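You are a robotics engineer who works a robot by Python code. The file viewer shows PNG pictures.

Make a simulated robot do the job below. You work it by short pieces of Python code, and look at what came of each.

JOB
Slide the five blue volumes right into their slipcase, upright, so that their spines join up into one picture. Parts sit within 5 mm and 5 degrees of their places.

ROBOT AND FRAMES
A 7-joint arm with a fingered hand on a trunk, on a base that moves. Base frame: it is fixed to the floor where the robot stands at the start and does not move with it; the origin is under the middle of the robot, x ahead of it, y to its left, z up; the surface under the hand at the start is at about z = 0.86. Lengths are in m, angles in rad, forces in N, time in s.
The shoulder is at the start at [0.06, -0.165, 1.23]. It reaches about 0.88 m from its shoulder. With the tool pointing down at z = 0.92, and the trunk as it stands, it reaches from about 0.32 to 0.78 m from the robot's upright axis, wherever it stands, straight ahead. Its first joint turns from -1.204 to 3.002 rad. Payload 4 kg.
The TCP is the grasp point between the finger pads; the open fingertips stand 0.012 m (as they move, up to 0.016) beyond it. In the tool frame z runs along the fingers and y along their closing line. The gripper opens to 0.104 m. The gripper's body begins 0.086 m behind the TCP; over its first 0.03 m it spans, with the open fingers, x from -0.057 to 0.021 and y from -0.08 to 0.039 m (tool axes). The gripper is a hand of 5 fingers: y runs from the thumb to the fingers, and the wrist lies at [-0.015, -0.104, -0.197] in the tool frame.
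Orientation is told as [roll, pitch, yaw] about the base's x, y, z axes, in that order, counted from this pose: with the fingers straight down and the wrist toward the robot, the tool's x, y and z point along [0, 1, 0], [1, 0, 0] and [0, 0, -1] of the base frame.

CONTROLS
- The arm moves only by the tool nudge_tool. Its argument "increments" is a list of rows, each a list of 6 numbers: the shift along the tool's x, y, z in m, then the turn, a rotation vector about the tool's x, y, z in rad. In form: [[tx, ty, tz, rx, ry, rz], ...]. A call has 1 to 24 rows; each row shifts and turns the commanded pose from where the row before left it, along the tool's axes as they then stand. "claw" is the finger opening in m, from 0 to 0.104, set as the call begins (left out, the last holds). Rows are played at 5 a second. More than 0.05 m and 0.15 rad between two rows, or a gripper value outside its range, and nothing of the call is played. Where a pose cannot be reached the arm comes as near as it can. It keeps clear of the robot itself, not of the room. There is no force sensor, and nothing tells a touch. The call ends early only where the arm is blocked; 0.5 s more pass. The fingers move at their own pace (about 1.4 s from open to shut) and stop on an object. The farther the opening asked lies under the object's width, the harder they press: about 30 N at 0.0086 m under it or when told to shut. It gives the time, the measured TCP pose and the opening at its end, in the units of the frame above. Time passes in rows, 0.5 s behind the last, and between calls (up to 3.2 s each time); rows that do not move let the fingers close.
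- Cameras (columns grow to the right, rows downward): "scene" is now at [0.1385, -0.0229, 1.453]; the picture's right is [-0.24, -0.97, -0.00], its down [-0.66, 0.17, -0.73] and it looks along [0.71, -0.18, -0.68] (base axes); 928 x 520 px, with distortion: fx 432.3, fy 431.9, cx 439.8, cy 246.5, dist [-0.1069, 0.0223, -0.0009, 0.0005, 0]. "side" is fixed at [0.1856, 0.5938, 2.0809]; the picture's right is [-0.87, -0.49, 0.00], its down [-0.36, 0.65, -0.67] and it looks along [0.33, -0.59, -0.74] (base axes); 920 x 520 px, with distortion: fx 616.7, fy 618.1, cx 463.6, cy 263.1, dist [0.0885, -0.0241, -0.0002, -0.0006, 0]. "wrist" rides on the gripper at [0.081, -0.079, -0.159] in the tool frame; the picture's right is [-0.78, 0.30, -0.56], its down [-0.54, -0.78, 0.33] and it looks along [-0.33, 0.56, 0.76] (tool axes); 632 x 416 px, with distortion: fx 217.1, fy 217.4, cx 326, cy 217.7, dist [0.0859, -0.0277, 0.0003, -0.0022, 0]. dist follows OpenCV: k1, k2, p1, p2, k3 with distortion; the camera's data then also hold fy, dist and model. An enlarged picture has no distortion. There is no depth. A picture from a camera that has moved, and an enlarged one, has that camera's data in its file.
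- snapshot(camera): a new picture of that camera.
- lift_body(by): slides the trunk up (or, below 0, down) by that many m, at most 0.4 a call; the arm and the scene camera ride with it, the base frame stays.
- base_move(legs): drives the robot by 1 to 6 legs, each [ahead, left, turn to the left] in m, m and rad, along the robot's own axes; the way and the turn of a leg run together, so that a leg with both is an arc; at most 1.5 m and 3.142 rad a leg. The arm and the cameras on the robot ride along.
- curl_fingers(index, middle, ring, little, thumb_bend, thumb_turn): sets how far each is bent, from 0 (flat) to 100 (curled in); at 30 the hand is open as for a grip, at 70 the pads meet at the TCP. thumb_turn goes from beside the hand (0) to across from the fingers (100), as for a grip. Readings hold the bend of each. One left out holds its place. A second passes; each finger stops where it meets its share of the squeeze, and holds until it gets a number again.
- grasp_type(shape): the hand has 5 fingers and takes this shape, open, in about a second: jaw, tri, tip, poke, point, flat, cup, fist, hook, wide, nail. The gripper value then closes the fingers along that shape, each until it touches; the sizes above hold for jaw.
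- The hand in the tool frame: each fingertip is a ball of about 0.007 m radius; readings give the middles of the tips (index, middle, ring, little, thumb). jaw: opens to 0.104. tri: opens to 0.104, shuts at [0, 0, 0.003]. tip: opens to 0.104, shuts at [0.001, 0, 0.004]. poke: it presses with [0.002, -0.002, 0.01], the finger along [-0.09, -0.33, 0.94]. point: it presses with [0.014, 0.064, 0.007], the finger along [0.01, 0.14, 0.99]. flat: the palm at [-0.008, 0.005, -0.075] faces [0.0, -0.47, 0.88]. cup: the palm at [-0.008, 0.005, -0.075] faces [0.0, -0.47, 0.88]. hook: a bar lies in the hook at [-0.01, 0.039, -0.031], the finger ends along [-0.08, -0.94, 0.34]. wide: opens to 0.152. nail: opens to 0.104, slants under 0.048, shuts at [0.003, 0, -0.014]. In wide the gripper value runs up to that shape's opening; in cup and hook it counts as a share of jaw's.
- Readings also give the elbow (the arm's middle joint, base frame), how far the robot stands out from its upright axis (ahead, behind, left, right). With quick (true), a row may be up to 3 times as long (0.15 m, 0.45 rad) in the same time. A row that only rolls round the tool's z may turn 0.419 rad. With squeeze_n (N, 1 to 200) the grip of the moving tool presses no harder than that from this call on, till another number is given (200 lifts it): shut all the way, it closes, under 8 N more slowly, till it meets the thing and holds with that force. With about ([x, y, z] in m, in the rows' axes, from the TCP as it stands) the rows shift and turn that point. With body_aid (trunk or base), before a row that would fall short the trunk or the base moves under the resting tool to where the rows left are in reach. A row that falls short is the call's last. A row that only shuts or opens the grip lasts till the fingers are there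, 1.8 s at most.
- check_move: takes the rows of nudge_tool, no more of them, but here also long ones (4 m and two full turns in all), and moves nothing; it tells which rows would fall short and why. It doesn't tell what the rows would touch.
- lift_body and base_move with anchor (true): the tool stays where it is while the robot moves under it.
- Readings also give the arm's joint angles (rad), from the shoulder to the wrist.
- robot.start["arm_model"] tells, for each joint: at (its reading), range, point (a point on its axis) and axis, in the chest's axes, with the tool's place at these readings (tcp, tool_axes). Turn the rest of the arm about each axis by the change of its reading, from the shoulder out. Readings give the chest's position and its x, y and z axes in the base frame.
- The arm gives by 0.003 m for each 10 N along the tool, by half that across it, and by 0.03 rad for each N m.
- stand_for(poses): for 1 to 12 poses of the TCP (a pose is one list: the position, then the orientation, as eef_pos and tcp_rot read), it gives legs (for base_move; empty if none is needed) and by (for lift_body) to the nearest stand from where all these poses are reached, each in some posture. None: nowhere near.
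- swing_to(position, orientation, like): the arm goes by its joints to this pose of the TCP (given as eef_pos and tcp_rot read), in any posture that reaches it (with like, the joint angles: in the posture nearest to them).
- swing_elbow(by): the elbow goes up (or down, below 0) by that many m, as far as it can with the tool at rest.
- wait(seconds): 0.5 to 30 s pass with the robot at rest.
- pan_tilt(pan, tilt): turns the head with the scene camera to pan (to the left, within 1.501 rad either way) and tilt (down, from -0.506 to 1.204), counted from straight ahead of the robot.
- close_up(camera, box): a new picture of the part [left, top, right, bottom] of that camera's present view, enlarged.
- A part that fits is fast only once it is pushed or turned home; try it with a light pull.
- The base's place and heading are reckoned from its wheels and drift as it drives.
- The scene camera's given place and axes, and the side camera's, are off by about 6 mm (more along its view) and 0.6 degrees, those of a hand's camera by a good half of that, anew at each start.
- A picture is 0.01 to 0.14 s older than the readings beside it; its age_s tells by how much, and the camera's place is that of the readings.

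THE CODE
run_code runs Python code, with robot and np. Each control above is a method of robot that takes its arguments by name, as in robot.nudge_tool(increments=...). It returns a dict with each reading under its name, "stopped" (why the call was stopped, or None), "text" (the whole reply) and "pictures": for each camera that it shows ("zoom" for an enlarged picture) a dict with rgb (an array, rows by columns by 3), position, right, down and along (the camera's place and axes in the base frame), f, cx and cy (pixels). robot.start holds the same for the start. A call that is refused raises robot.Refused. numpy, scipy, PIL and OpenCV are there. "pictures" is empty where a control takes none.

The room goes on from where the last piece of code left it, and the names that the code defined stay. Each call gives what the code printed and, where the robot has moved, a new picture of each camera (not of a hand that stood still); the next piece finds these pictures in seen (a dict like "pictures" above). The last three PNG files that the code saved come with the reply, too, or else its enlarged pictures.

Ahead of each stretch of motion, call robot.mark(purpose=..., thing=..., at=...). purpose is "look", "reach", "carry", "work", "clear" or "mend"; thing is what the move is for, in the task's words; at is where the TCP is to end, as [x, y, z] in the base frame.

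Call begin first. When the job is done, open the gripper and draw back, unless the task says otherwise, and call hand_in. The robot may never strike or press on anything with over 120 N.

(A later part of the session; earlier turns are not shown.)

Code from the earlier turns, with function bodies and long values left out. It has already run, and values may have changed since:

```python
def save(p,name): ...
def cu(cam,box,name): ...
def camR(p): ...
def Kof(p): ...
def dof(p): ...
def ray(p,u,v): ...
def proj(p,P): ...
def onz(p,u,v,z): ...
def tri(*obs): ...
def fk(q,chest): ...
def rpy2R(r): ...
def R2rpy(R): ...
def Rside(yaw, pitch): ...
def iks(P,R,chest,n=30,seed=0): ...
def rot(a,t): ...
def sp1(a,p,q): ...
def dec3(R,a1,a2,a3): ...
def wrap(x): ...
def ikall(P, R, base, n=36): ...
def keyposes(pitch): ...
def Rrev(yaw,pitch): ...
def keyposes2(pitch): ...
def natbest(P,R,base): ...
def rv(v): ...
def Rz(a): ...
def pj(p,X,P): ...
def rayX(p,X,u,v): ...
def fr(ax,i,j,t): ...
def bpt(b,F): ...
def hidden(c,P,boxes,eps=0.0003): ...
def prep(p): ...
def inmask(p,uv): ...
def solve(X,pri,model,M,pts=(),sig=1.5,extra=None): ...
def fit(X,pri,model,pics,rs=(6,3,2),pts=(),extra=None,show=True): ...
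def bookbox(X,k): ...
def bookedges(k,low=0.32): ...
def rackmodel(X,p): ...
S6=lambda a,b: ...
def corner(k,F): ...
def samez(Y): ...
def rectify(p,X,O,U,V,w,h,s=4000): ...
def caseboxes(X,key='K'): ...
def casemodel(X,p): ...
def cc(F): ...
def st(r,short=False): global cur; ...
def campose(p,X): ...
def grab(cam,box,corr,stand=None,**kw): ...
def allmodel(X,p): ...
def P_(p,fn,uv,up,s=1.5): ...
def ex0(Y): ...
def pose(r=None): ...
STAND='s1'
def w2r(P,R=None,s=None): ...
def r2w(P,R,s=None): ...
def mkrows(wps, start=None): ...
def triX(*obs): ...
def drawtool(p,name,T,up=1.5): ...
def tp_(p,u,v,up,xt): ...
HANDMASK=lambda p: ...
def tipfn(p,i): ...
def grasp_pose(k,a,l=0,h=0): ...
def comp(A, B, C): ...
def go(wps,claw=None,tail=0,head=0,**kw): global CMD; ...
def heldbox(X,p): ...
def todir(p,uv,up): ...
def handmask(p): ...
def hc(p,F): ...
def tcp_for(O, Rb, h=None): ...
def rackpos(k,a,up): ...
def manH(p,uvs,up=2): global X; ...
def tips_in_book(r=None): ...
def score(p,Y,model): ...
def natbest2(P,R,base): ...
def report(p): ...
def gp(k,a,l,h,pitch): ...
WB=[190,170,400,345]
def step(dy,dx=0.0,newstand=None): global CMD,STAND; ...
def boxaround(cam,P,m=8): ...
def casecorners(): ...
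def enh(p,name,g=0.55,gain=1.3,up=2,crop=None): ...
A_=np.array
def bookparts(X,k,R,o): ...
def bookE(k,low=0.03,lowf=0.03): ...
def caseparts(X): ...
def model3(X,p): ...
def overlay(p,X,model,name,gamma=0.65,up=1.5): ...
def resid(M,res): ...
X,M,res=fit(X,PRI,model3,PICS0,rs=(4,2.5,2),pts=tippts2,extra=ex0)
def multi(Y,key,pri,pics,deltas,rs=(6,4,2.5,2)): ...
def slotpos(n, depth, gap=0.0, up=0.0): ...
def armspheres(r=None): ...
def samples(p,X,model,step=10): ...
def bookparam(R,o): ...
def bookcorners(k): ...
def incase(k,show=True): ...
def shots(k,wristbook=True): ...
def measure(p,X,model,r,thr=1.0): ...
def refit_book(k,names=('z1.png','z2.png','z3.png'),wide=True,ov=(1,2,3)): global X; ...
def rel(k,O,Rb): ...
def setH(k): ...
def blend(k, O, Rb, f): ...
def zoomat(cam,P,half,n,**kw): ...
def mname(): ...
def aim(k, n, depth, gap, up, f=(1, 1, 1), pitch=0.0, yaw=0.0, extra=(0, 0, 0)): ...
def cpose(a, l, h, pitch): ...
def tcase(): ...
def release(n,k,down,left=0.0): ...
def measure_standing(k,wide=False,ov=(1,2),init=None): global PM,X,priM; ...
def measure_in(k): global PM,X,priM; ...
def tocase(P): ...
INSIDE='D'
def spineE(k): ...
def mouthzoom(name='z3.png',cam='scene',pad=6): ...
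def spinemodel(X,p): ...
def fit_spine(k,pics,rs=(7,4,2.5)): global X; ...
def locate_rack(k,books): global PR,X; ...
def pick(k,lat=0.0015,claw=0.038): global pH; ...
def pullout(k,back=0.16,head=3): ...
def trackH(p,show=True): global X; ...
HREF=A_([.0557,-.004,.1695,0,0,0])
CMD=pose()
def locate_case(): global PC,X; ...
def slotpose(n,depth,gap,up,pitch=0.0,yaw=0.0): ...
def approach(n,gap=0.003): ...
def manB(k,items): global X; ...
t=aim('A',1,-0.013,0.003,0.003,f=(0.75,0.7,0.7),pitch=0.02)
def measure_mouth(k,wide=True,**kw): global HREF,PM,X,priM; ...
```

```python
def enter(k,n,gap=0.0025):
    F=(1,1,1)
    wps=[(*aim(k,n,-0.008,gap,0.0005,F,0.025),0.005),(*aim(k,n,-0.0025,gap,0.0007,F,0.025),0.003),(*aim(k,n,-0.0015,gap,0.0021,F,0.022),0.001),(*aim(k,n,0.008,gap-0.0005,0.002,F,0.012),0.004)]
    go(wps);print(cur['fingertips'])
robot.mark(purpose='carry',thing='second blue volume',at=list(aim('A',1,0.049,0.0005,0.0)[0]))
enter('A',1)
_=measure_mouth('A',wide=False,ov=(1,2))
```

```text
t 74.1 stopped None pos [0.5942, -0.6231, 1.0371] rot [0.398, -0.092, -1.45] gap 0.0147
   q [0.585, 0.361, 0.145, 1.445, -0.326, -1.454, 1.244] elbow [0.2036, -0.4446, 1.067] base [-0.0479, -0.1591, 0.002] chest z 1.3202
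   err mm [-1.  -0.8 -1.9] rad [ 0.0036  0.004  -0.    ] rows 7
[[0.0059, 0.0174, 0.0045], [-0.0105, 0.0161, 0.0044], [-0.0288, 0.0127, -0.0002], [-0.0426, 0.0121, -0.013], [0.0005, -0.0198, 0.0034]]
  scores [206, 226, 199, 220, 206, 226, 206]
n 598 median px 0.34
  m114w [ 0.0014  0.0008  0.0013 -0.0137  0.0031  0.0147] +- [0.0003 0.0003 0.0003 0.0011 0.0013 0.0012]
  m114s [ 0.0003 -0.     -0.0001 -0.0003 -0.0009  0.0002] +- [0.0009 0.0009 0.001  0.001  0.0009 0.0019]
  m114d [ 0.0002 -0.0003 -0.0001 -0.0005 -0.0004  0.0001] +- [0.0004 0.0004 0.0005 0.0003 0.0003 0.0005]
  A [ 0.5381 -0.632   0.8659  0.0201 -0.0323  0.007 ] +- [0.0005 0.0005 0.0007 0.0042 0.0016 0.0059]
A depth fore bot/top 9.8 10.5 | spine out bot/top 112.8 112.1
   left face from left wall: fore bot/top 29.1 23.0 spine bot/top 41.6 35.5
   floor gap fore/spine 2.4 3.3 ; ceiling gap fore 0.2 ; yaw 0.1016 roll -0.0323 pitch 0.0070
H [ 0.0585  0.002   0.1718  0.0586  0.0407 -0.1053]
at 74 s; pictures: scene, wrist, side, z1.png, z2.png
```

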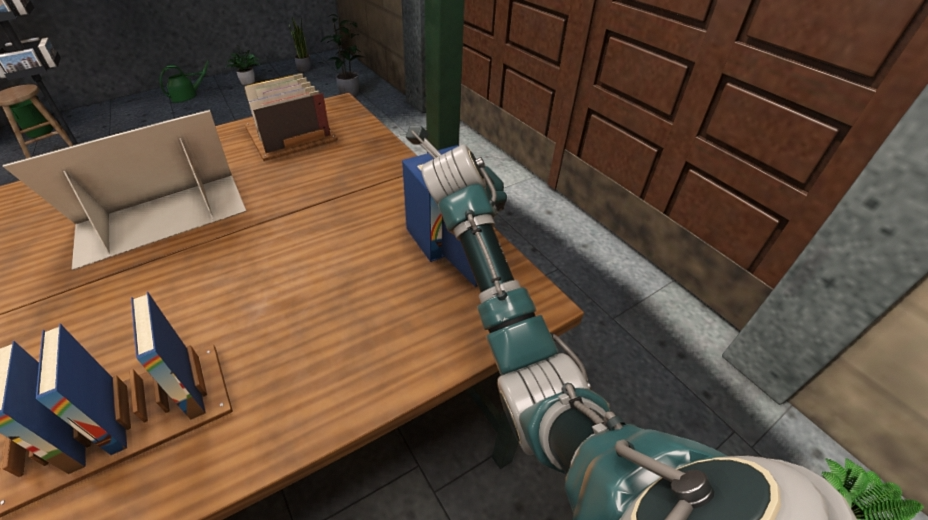

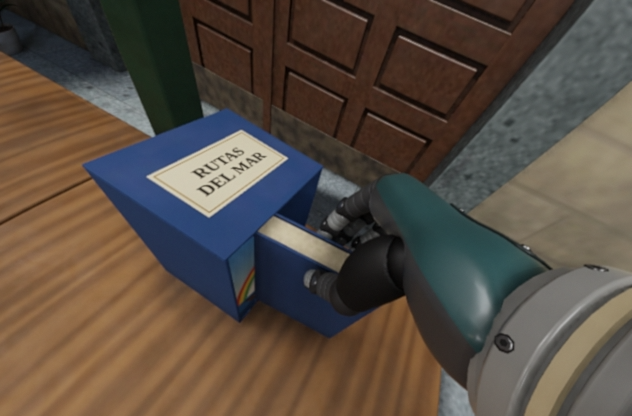

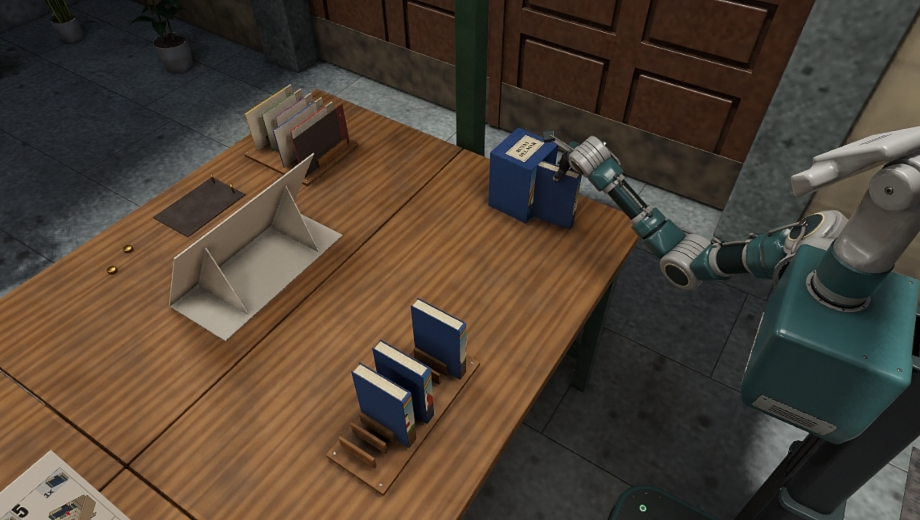

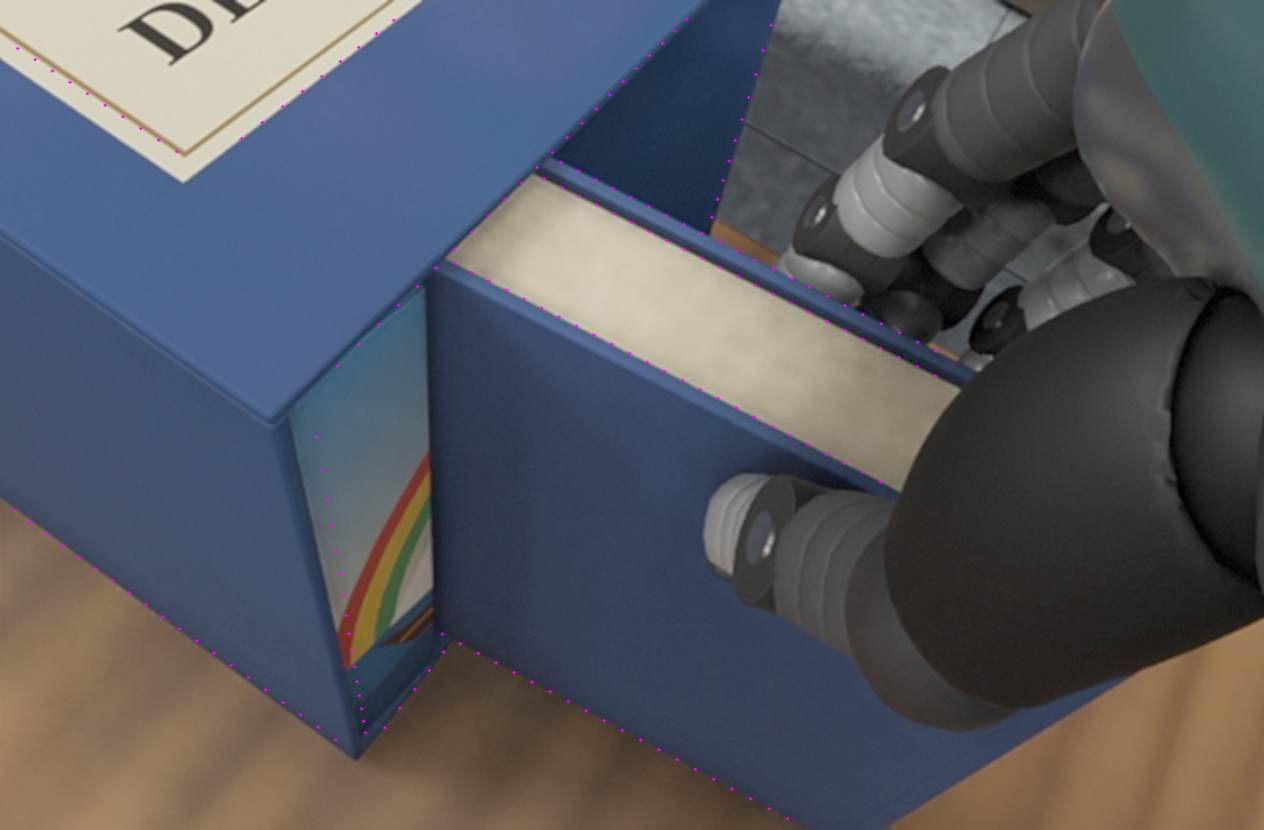

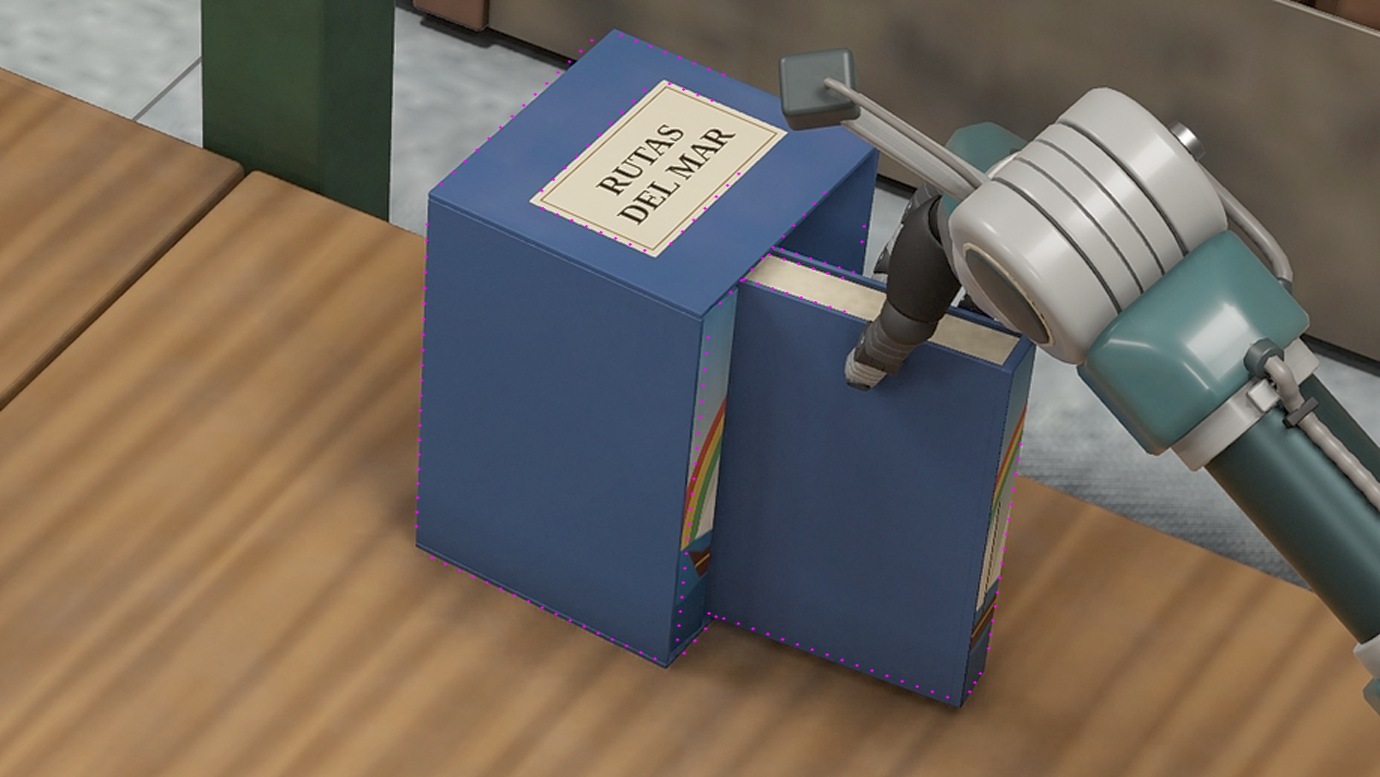

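```python
K0=X['K'].copy();CD0=np.array([0.0001,0,0,0,-0.0001,0.0001])
def carry_inside(Kold):
    # books inside ride with the case
    Ro=Rz(Kold[3])@rv([Kold[4],Kold[5],0]);K=X['K'];Rn=Rz(K[3])@rv([K[4],K[5],0])
    for j in INSIDE:
        b=bookbox(X,j);X[j]=bookparam(Rn@Ro.T@b[0],K[:3]+Rn@Ro.T@(b[1]-Kold[:3]))
def refit_case(pics,tilt=False,search=True):
    global X,priM
    Kold=X['K'].copy();n=mname()
    for c in 'wsd': X[n+c]=np.zeros(6)
    X[n+'d']=CD0.copy();priM[n+'d']=(CD0,S6(.0001,.00005))
    only=[dict(p,books='',occ=p['occ']+p['books']) for p in pics]
    Kp=Kold.copy();Kp[2]=K0[2];Kp[4:]=0
    pk={'K':(Kp,A_([.01,.01,.001 if tilt else 1e-5,.1]+[.01 if tilt else 1e-5]*2))}
    D=[np.zeros(6)]+([A_([a,b,0,y,0,0]) for a in (-.002,.002) for b in (-.003,.003) for y in (-.03,.03)] if search else [])
    X=multi(X,'K',pk,only,D,rs=(8,5,3))
    X,M,res=fit(X,{**priM,**pk},model3,only,rs=(4,2.5,2),show=False)
    carry_inside(Kold);print('case moved from start (mm,mm,mm,rad..)',((X['K']-K0)*A_([1e3,1e3,1e3,1,1,1])).round(4),'wrist corr',X[n+'w'])
refit_case(PM,tilt=True)
_=refit_book('A',ov=(1,2,0));setH('A')
```

```text
scores [308, 260, 259, 308, 308, 307, 257, 308, 308]
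case moved from start (mm,mm,mm,rad..) [-1.1011  4.9241  0.0977 -0.035  -0.0004 -0.0003] wrist corr [ 0.0005 -0.0001  0.0004  0.0018 -0.001  -0.0022]
  scores [318, 282, 318, 318, 318, 318, 318]
n 635 median px 0.2
  m114w [ 0.0005  0.      0.0004  0.0016 -0.0011 -0.0024] +- [0.0002 0.0002 0.0002 0.0009 0.001  0.001 ]
  m114s [ 0.     -0.      0.     -0.0001 -0.0004 -0.0003] +- [0.0009 0.0009 0.001  0.001  0.0009 0.0018]
  m114d [ 0.0001 -0.     -0.     -0.     -0.0001  0.0001] +- [0.0001 0.0001 0.0001 0.     0.     0.    ]
  A [ 0.5374 -0.626   0.8657 -0.0008 -0.0202  0.0076] +- [0.0004 0.0004 0.0006 0.0038 0.0012 0.0053]
A depth fore bot/top 9.5 10.5 | spine out bot/top 112.9 112.0
   left face from left wall: fore bot/top 30.2 26.4 spine bot/top 44.5 40.6
   floor gap fore/spine 2.1 3.1 ; ceiling gap fore 0.5 ; yaw 0.1158 roll -0.0202 pitch 0.0076
H [ 0.059  -0.0006  0.1719  0.0705  0.0418 -0.1264]
at 74 s; pictures: z1.png, z2.png, z3.png
```

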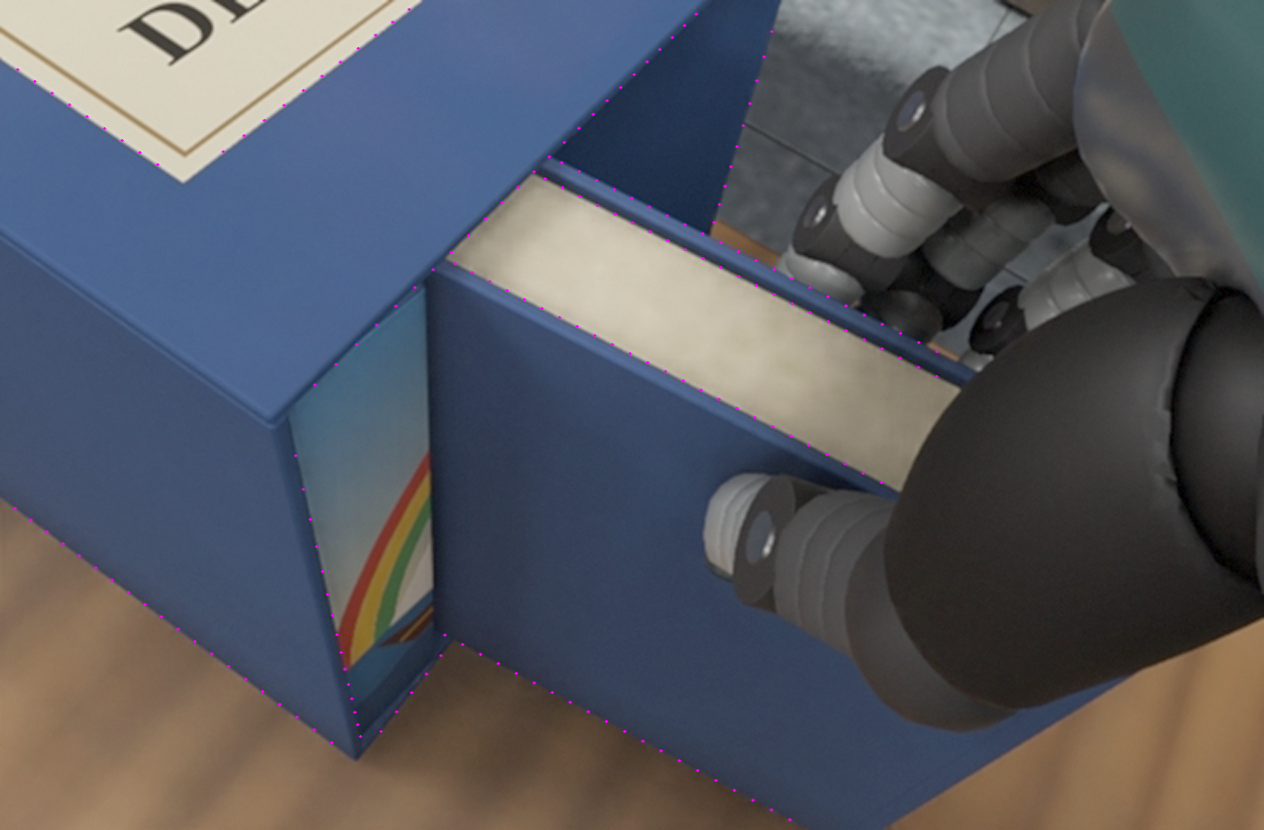

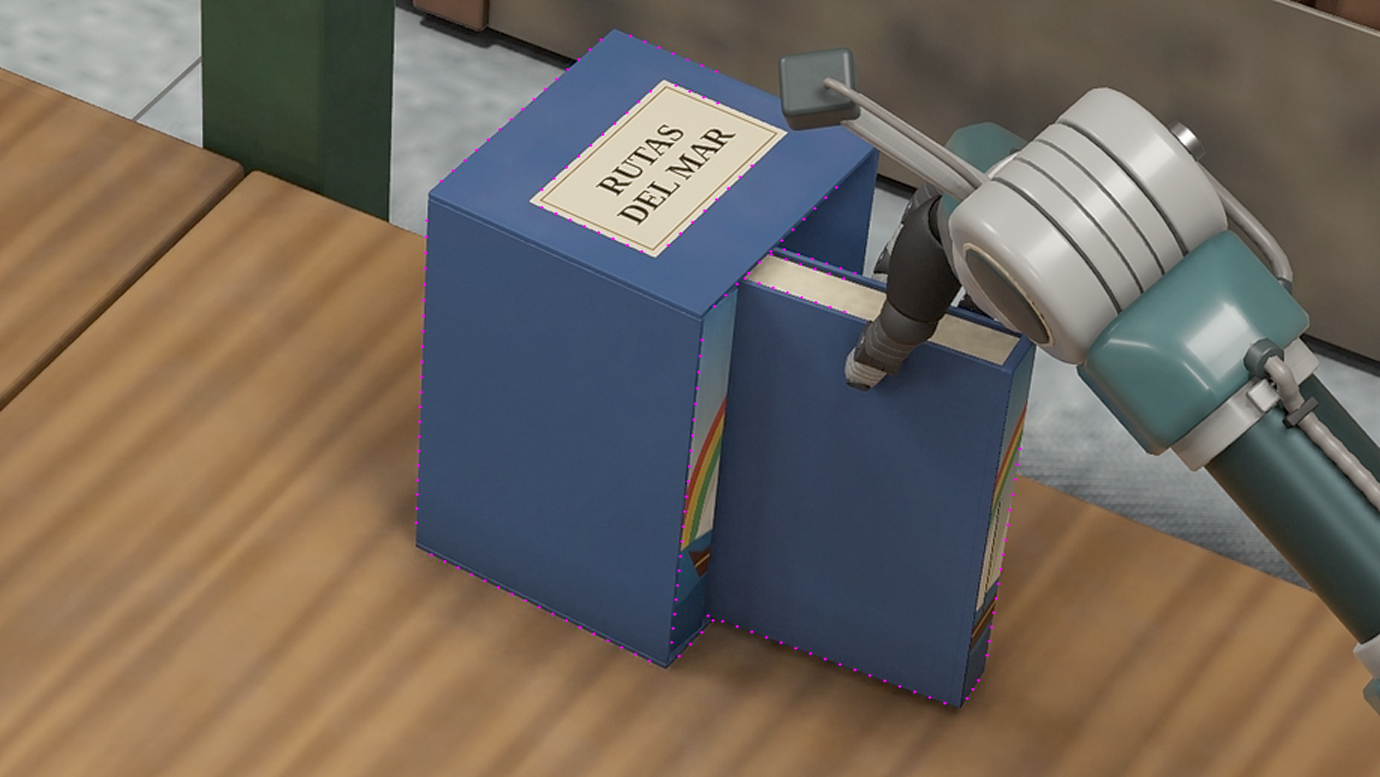

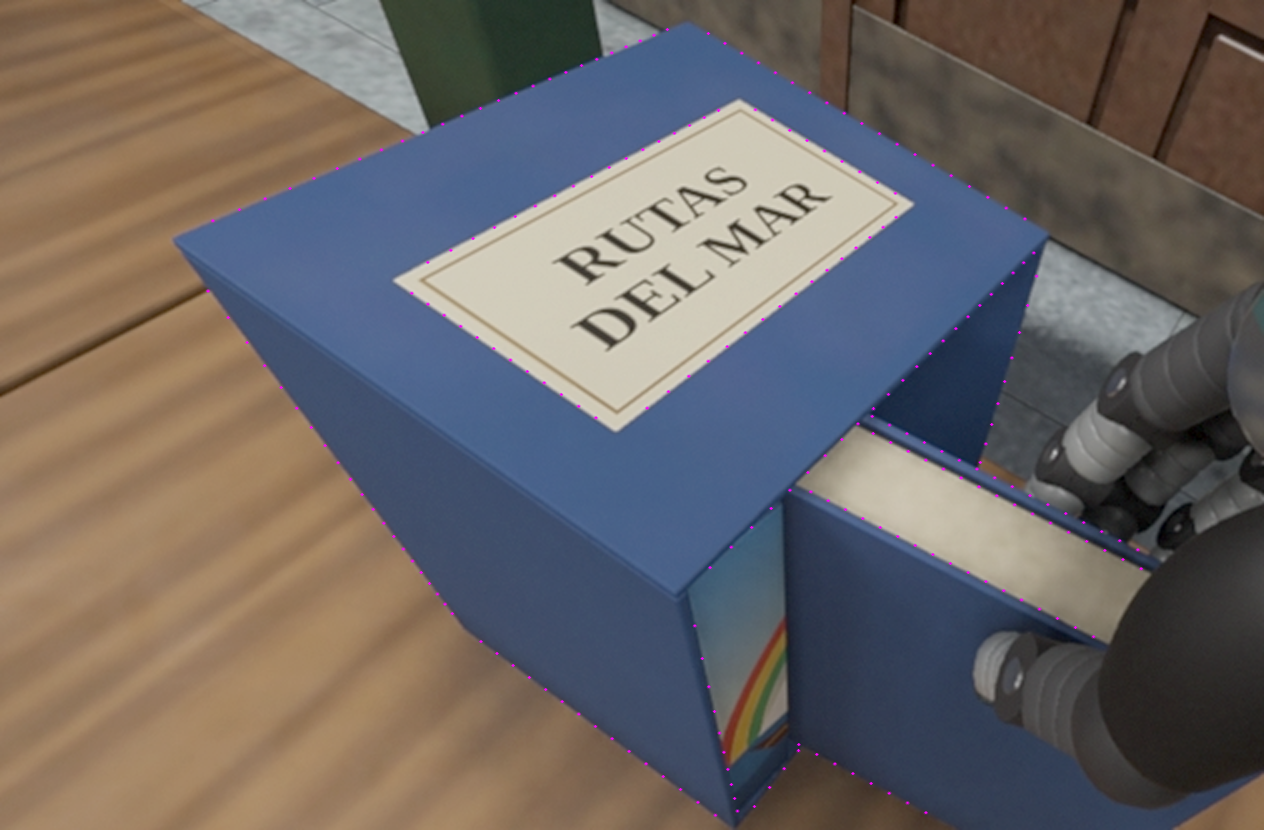

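```python
X['K'][2]=K0[2];X['K'][4:]=0
F=(1,1,1)
wps=[(*aim('A',1,0.012,0.003,0.0019,(0.9,0.5,0.9),0.005),0.004),(*aim('A',1,0.03,0.0025,0.0017,F,0.005),0.009),(*aim('A',1,0.047,0.0015,0.0016,F,0.005),0.009)]
go(wps);print(cur['fingertips'])
def measure_mouth(k,wide=False,case=True,**kw):
    global X,PM,priM,HREF
    h0=X['H'].copy()
    if wide:
        wq=handmask(grab('wrist',WB,['cw'],STAND,held=1))
        D=[A_([0,-0.02*y,0,-0.55*y+r,-0.2*y,y]) for y in (-.08,-.04,0,.04,.08) for r in (-.02,0,.02)]
        X=multi(X,'H',{'H':(h0,A_([.002,.003,.001,.06,.04,.1]))},[wq],D,rs=(7,4,2))
    b=heldbox(X,{'reading':cur,'stand':STAND});X[k]=bookparam(b[0],b[1])
    PM,priM,n=shots(k)
    refit_case(PM,search=case)
    r=refit_book(k,wide=True,**kw);setH(k);return r
_=measure_mouth('A',ov=(1,2))
```

```text
t 75.8 stopped None pos [0.6321, -0.6213, 1.039] rot [0.401, -0.078, -1.565] gap 0.0152
   q [0.74, 0.318, 0.105, 1.22, -0.44, -1.436, 1.37] elbow [0.2455, -0.4269, 1.0992] base [-0.048, -0.1591, 0.002] chest z 1.32
   err mm [-0.6 -0.9  0.7] rad [-0.0017  0.0056  0.0011] rows 6
[[0.0039, 0.0171, 0.0041], [-0.0107, 0.0154, 0.003], [-0.0274, 0.0127, 0.0], [-0.0425, 0.0113, -0.0132], [-0.0006, -0.0189, 0.0028]]
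  scores [125, 124, 122, 132, 106, 137, 117, 281, 118]
case moved from start (mm,mm,mm,rad..) [ 0.2659 16.9746 -0.     -0.1246  0.0001  0.    ] wrist corr [ 0.0006  0.0001  0.0002  0.0013 -0.0013 -0.002 ]
  scores [254, 243, 254, 254, 252, 254, 254]
n 524 median px 0.18
  m115w [ 0.0007  0.0003  0.0004  0.0007 -0.0004 -0.0025] +- [0.0002 0.0002 0.0002 0.0009 0.0011 0.001 ]
  m115s [ 0.0001  0.      0.      0.0001 -0.0005 -0.0002] +- [0.0009 0.0009 0.001  0.0011 0.0009 0.002 ]
  m115d [ 0.0001 -0.     -0.     -0.     -0.0001  0.0001] +- [0.0001 0.0001 0.0001 0.     0.     0.    ]
  A [ 0.5752 -0.6103  0.8685 -0.1439  0.0107  0.0475] +- [0.0006 0.0006 0.0007 0.0073 0.0015 0.0077]
A depth fore bot/top 44.6 53.4 | spine out bot/top 78.3 69.4
   left face from left wall: fore bot/top 35.8 37.2 spine bot/top 43.5 44.9
   floor gap fore/spine 0.1 6.0 ; ceiling gap fore 2.6 ; yaw 0.0623 roll 0.0107 pitch 0.0475
H [ 0.0532 -0.0003  0.1732  0.0899  0.0827 -0.1535]
at 76 s; pictures: scene, wrist, side, z1.png, z2.png
```

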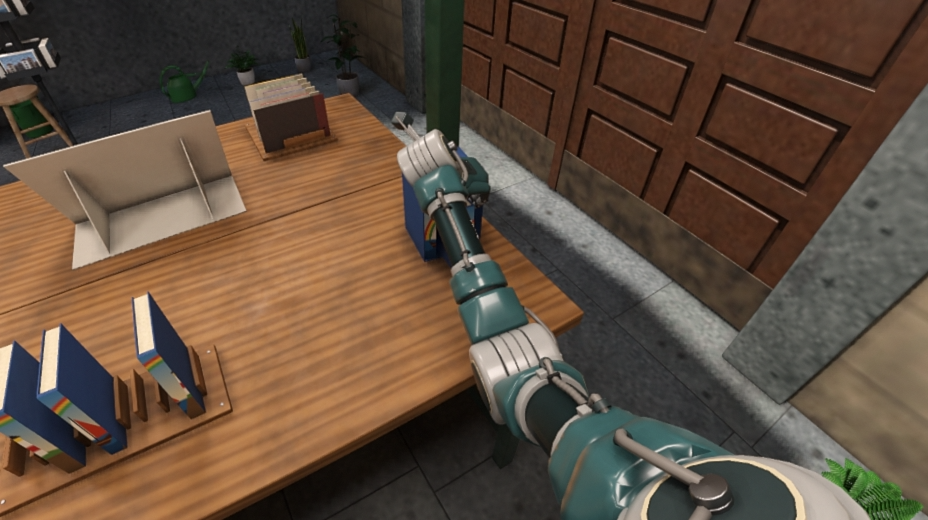

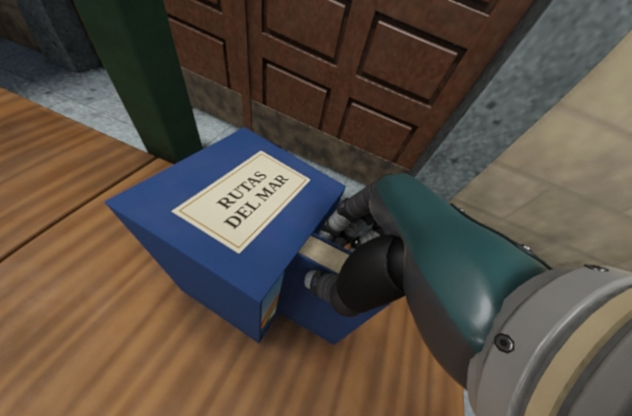

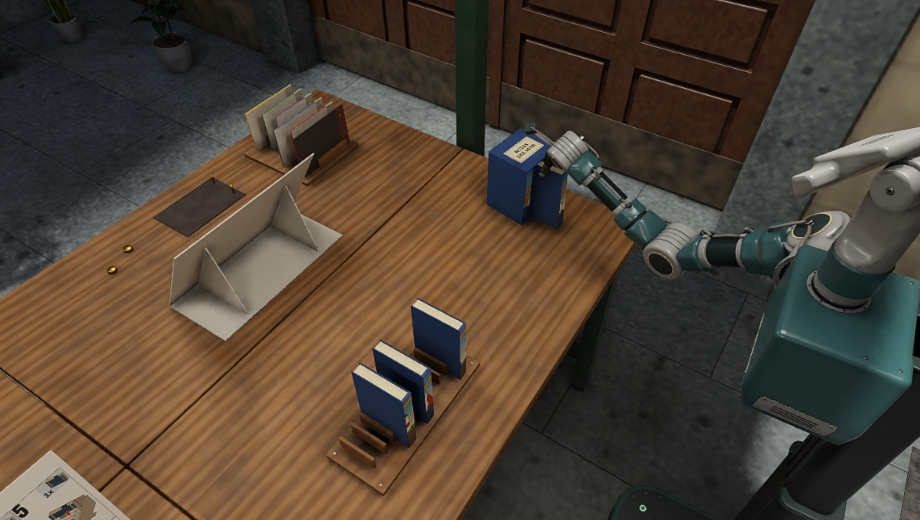

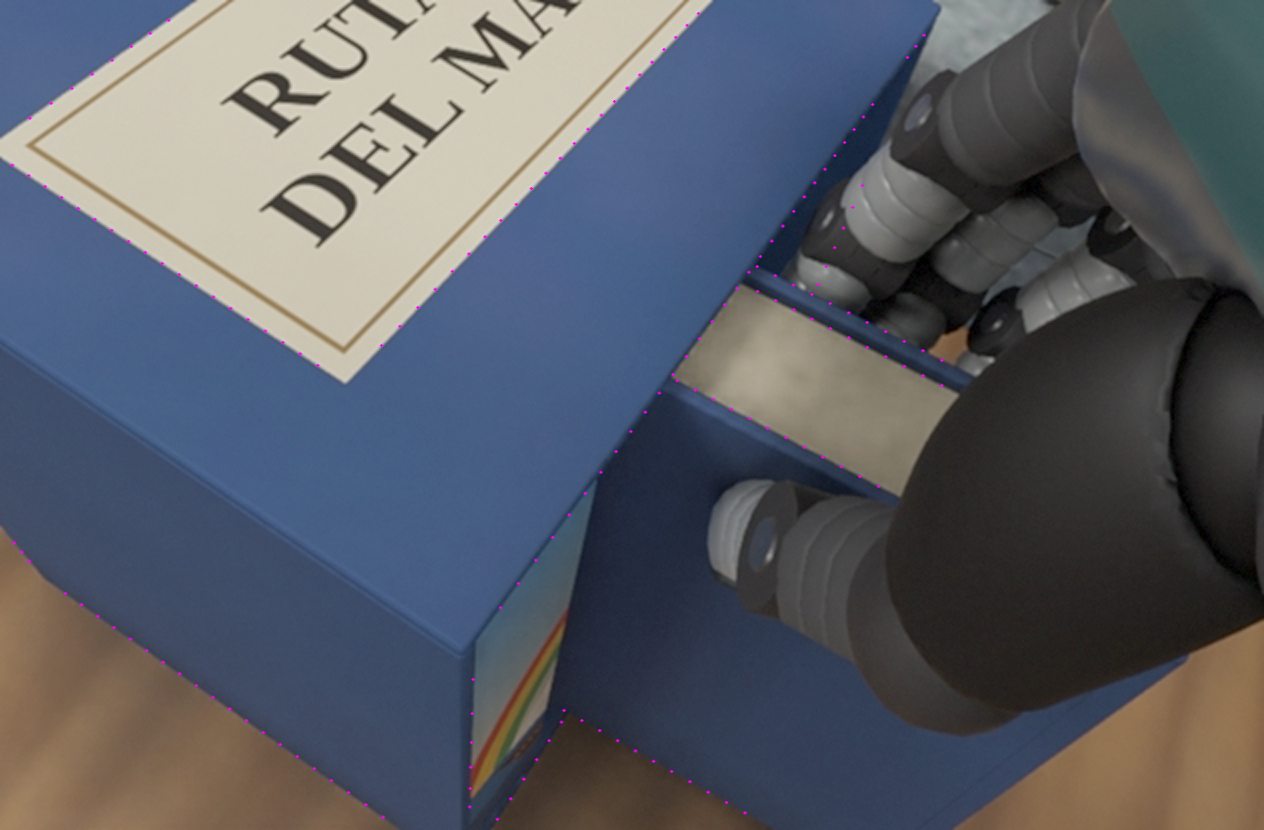

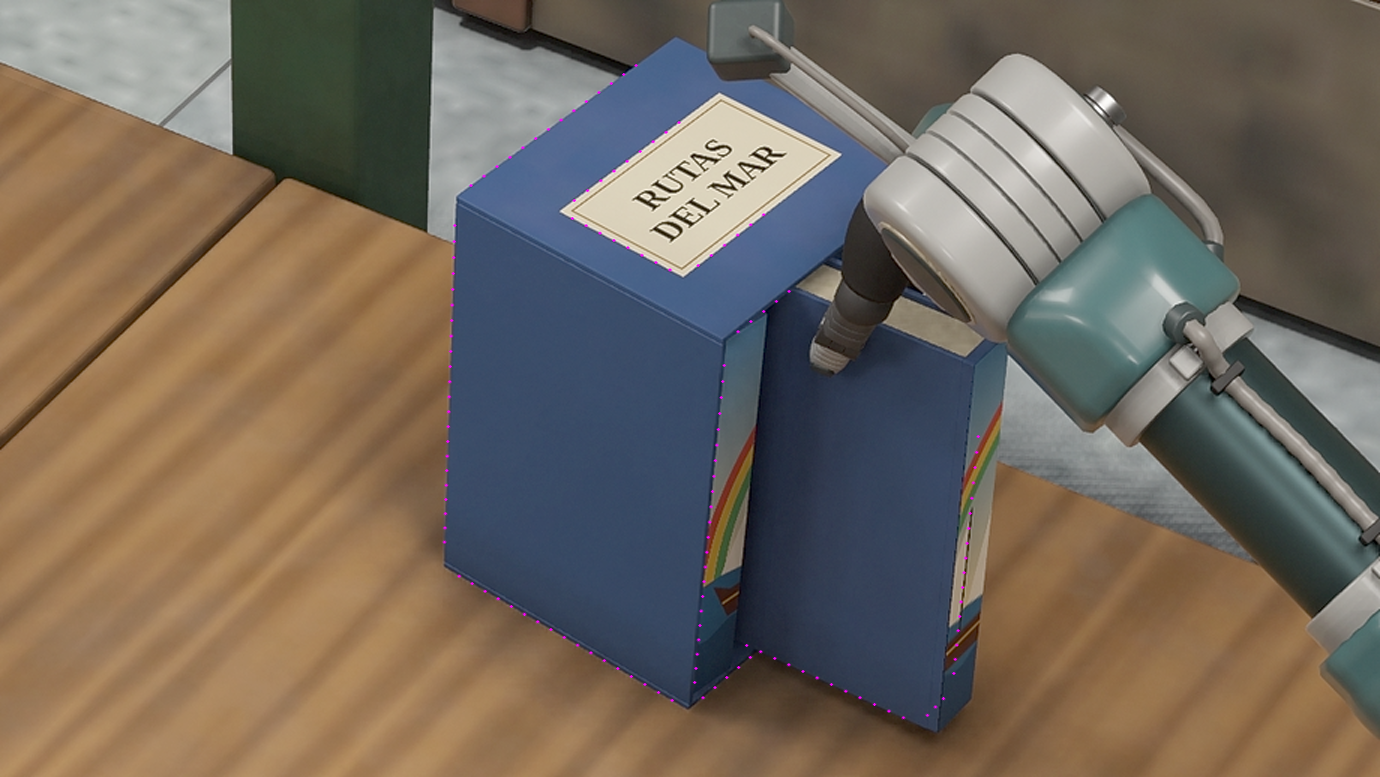

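```python
X['K'][4:]=0
Q=incase('A',False)
t=aim('A',1,0.046,0.009,0.0008,(1,0.9,0.7),0.0);print((t[0]-CMD[0])*1e3)
robot.mark(purpose='mend',thing='second blue volume',at=list(t[0]))
go([(*t,0.002)],tail=1,squeeze_n=14);print(cur['fingertips'],cur['bend'])
_=measure_mouth('A',ov=(1,2))
```

```text
[-4.9811  6.4307 -2.1042]
t 77.2 stopped None pos [0.6267, -0.6127, 1.0359] rot [0.442, -0.09, -1.618] gap 0.0172
   q [0.7, 0.305, 0.089, 1.267, -0.475, -1.447, 1.454] elbow [0.2375, -0.4264, 1.0831] base [-0.0479, -0.1591, 0.002] chest z 1.3205
   err mm [-1.   1.3 -0.3] rad [ 0.0036  0.0052 -0.0049] rows 6
[[0.0052, 0.0162, 0.0042], [-0.0105, 0.0161, 0.004], [-0.0278, 0.0131, 0.0], [-0.0427, 0.0123, -0.0133], [0.0, -0.0198, 0.0031]] [62.0, 64.0, 66.0, 69.0, 62.0, 100.0]
  scores [238, 238, 237, 238, 235, 238, 238, 238, 238]
case moved from start (mm,mm,mm,rad..) [ 0.193  17.0118 -0.     -0.1252  0.0001  0.    ] wrist corr [-0.0003 -0.0003 -0.0006  0.0009  0.0002 -0.0042]
  scores [272, 273, 264, 264, 273, 272, 272]
n 525 median px 0.21
  m116w [-0.0003 -0.0003 -0.0007  0.0009  0.0001 -0.0042] +- [0.0002 0.0002 0.0002 0.0009 0.0011 0.001 ]
  m116s [ 0.0001  0.     -0.      0.     -0.0004 -0.    ] +- [0.0009 0.001  0.001  0.002  0.001  0.002 ]
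  m116d [ 0.0001  0.     -0.      0.     -0.0001  0.0001] +- [0.0001 0.0001 0.0001 0.     0.     0.    ]
  A [ 0.5744 -0.6034  0.8619 -0.1798 -0.0002 -0.0164] +- [0.0005 0.0005 0.0006 0.0056 0.0014 0.0061]
A depth fore bot/top 42.8 39.8 | spine out bot/top 80.4 83.5
   left face from left wall: fore bot/top 33.6 33.6 spine bot/top 36.9 36.9
   floor gap fore/spine 1.4 -0.6 ; ceiling gap fore 1.2 ; yaw 0.0269 roll -0.0002 pitch -0.0164
H [ 0.0593  0.0008  0.173   0.0836  0.0609 -0.1406]
at 77 s; pictures: scene, wrist, side, z1.png, z2.png
```

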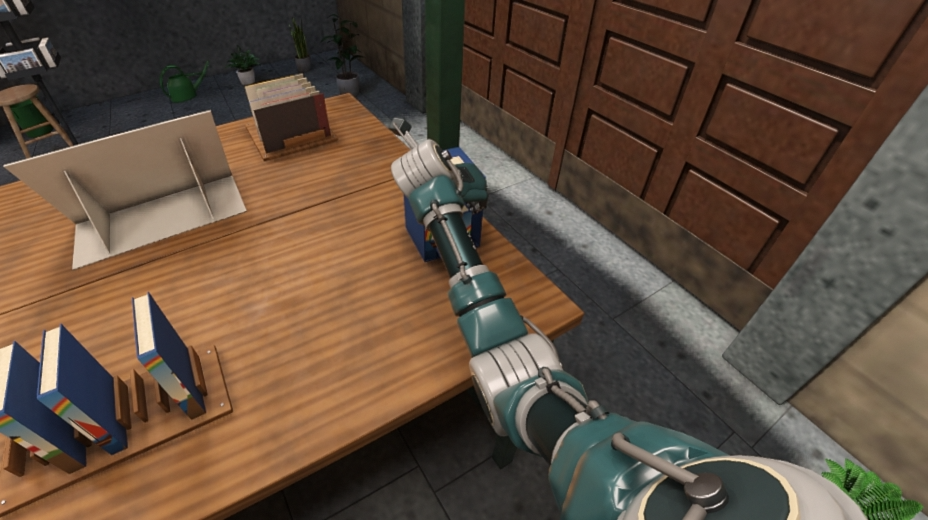

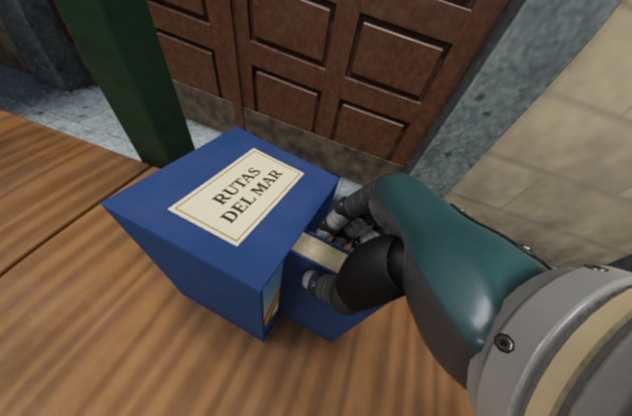

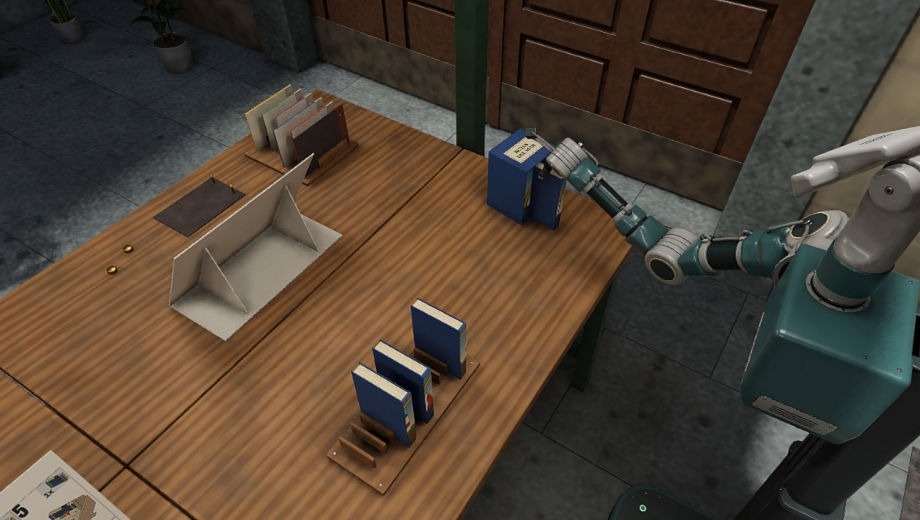

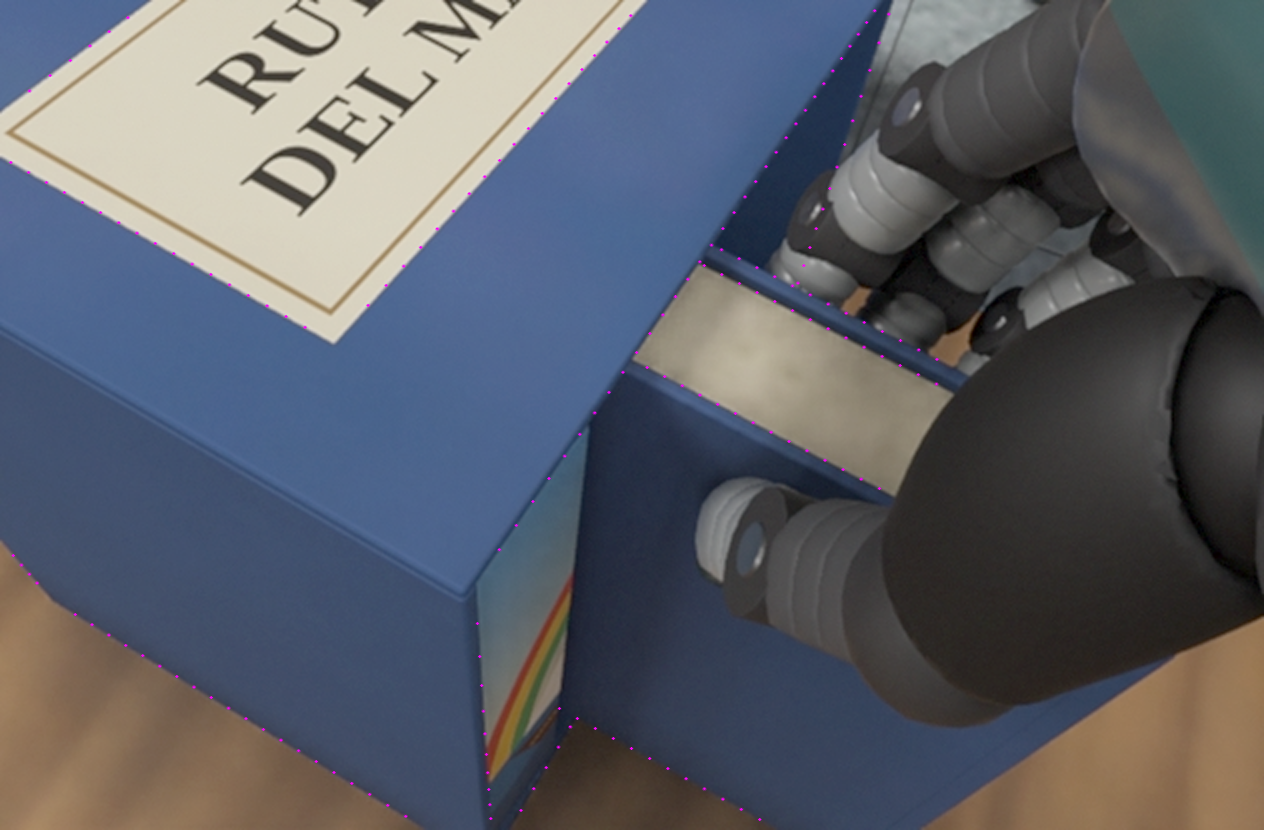

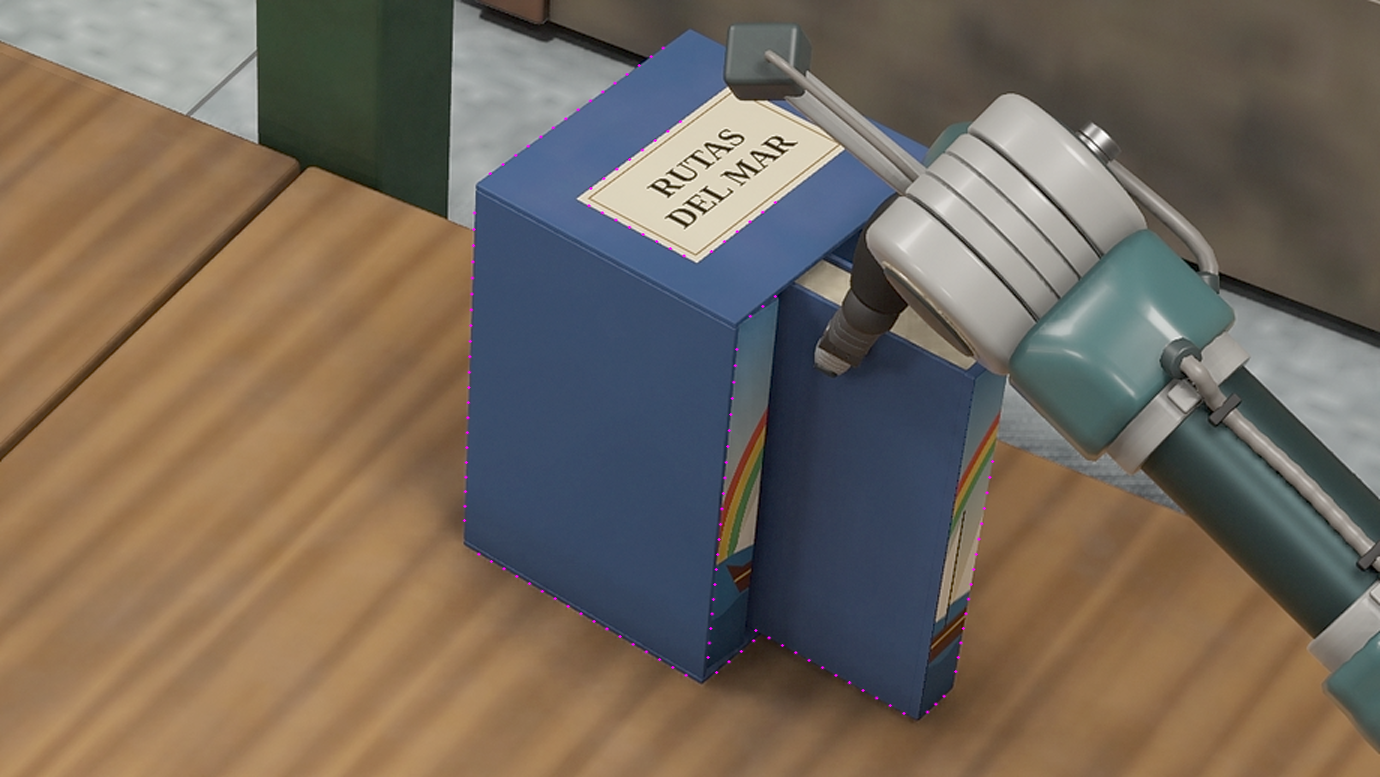

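```python
t=aim('A',1,0.048,0.0008,0.0015,(1,0.6,0.8),0.0);print((t[0]-CMD[0])*1e3)
robot.mark(purpose='carry',thing='second blue volume',at=list(t[0]))
go([(*t,0.003)]);print(cur['fingertips'],cur['bend'])
_=measure_mouth('A',ov=(1,2))
```

```text
[8.4652 6.6016 0.7523]
t 78.7 stopped None pos [0.6347, -0.6091, 1.0371] rot [0.433, -0.092, -1.633] gap 0.0166
   q [0.738, 0.29, 0.073, 1.215, -0.501, -1.452, 1.475] elbow [0.2458, -0.4217, 1.0931] base [-0.048, -0.1591, 0.002] chest z 1.3204
   err mm [-1.5 -1.7  0.2] rad [0.0001 0.0047 0.0008] rows 4
[[0.0043, 0.0173, 0.0048], [-0.0105, 0.0161, 0.004], [-0.0279, 0.0116, 0.0006], [-0.0427, 0.0123, -0.0133], [-0.0004, -0.0204, 0.0038]] [62.0, 64.0, 67.0, 69.0, 62.0, 100.0]
  scores [255, 143, 254, 255, 255, 255, 255, 255, 255]
case moved from start (mm,mm,mm,rad..) [ 0.2975 17.1594  0.     -0.1264  0.0001  0.    ] wrist corr [ 0.0011  0.0004  0.0006  0.0009 -0.0006 -0.0024]
  scores [248, 248, 248, 236, 248, 248, 248]
n 506 median px 0.19
  m117w [ 0.001   0.0003  0.0006  0.0011 -0.0009 -0.0025] +- [0.0002 0.0002 0.0002 0.0009 0.0012 0.001 ]
  m117s [ 0.0001  0.     -0.     -0.0001 -0.0004 -0.0001] +- [0.0009 0.0009 0.001  0.0011 0.001  0.002 ]
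  m117d [ 0.0001 -0.     -0.     -0.     -0.0001  0.0001] +- [0.0001 0.0001 0.0001 0.     0.     0.    ]
  A [ 0.5764 -0.5969  0.8652 -0.2421 -0.0247  0.0147] +- [0.0005 0.0006 0.0007 0.0064 0.0015 0.0065]
A depth fore bot/top 43.3 46.1 | spine out bot/top 79.9 77.0
   left face from left wall: fore bot/top 34.6 30.2 spine bot/top 30.4 25.9
   floor gap fore/spine 0.9 2.7 ; ceiling gap fore 1.7 ; yaw -0.0342 roll -0.0247 pitch 0.0147
H [ 0.0603 -0.0013  0.1728  0.0628  0.0874 -0.1854]
at 79 s; pictures: scene, wrist, side, z1.png, z2.png
```

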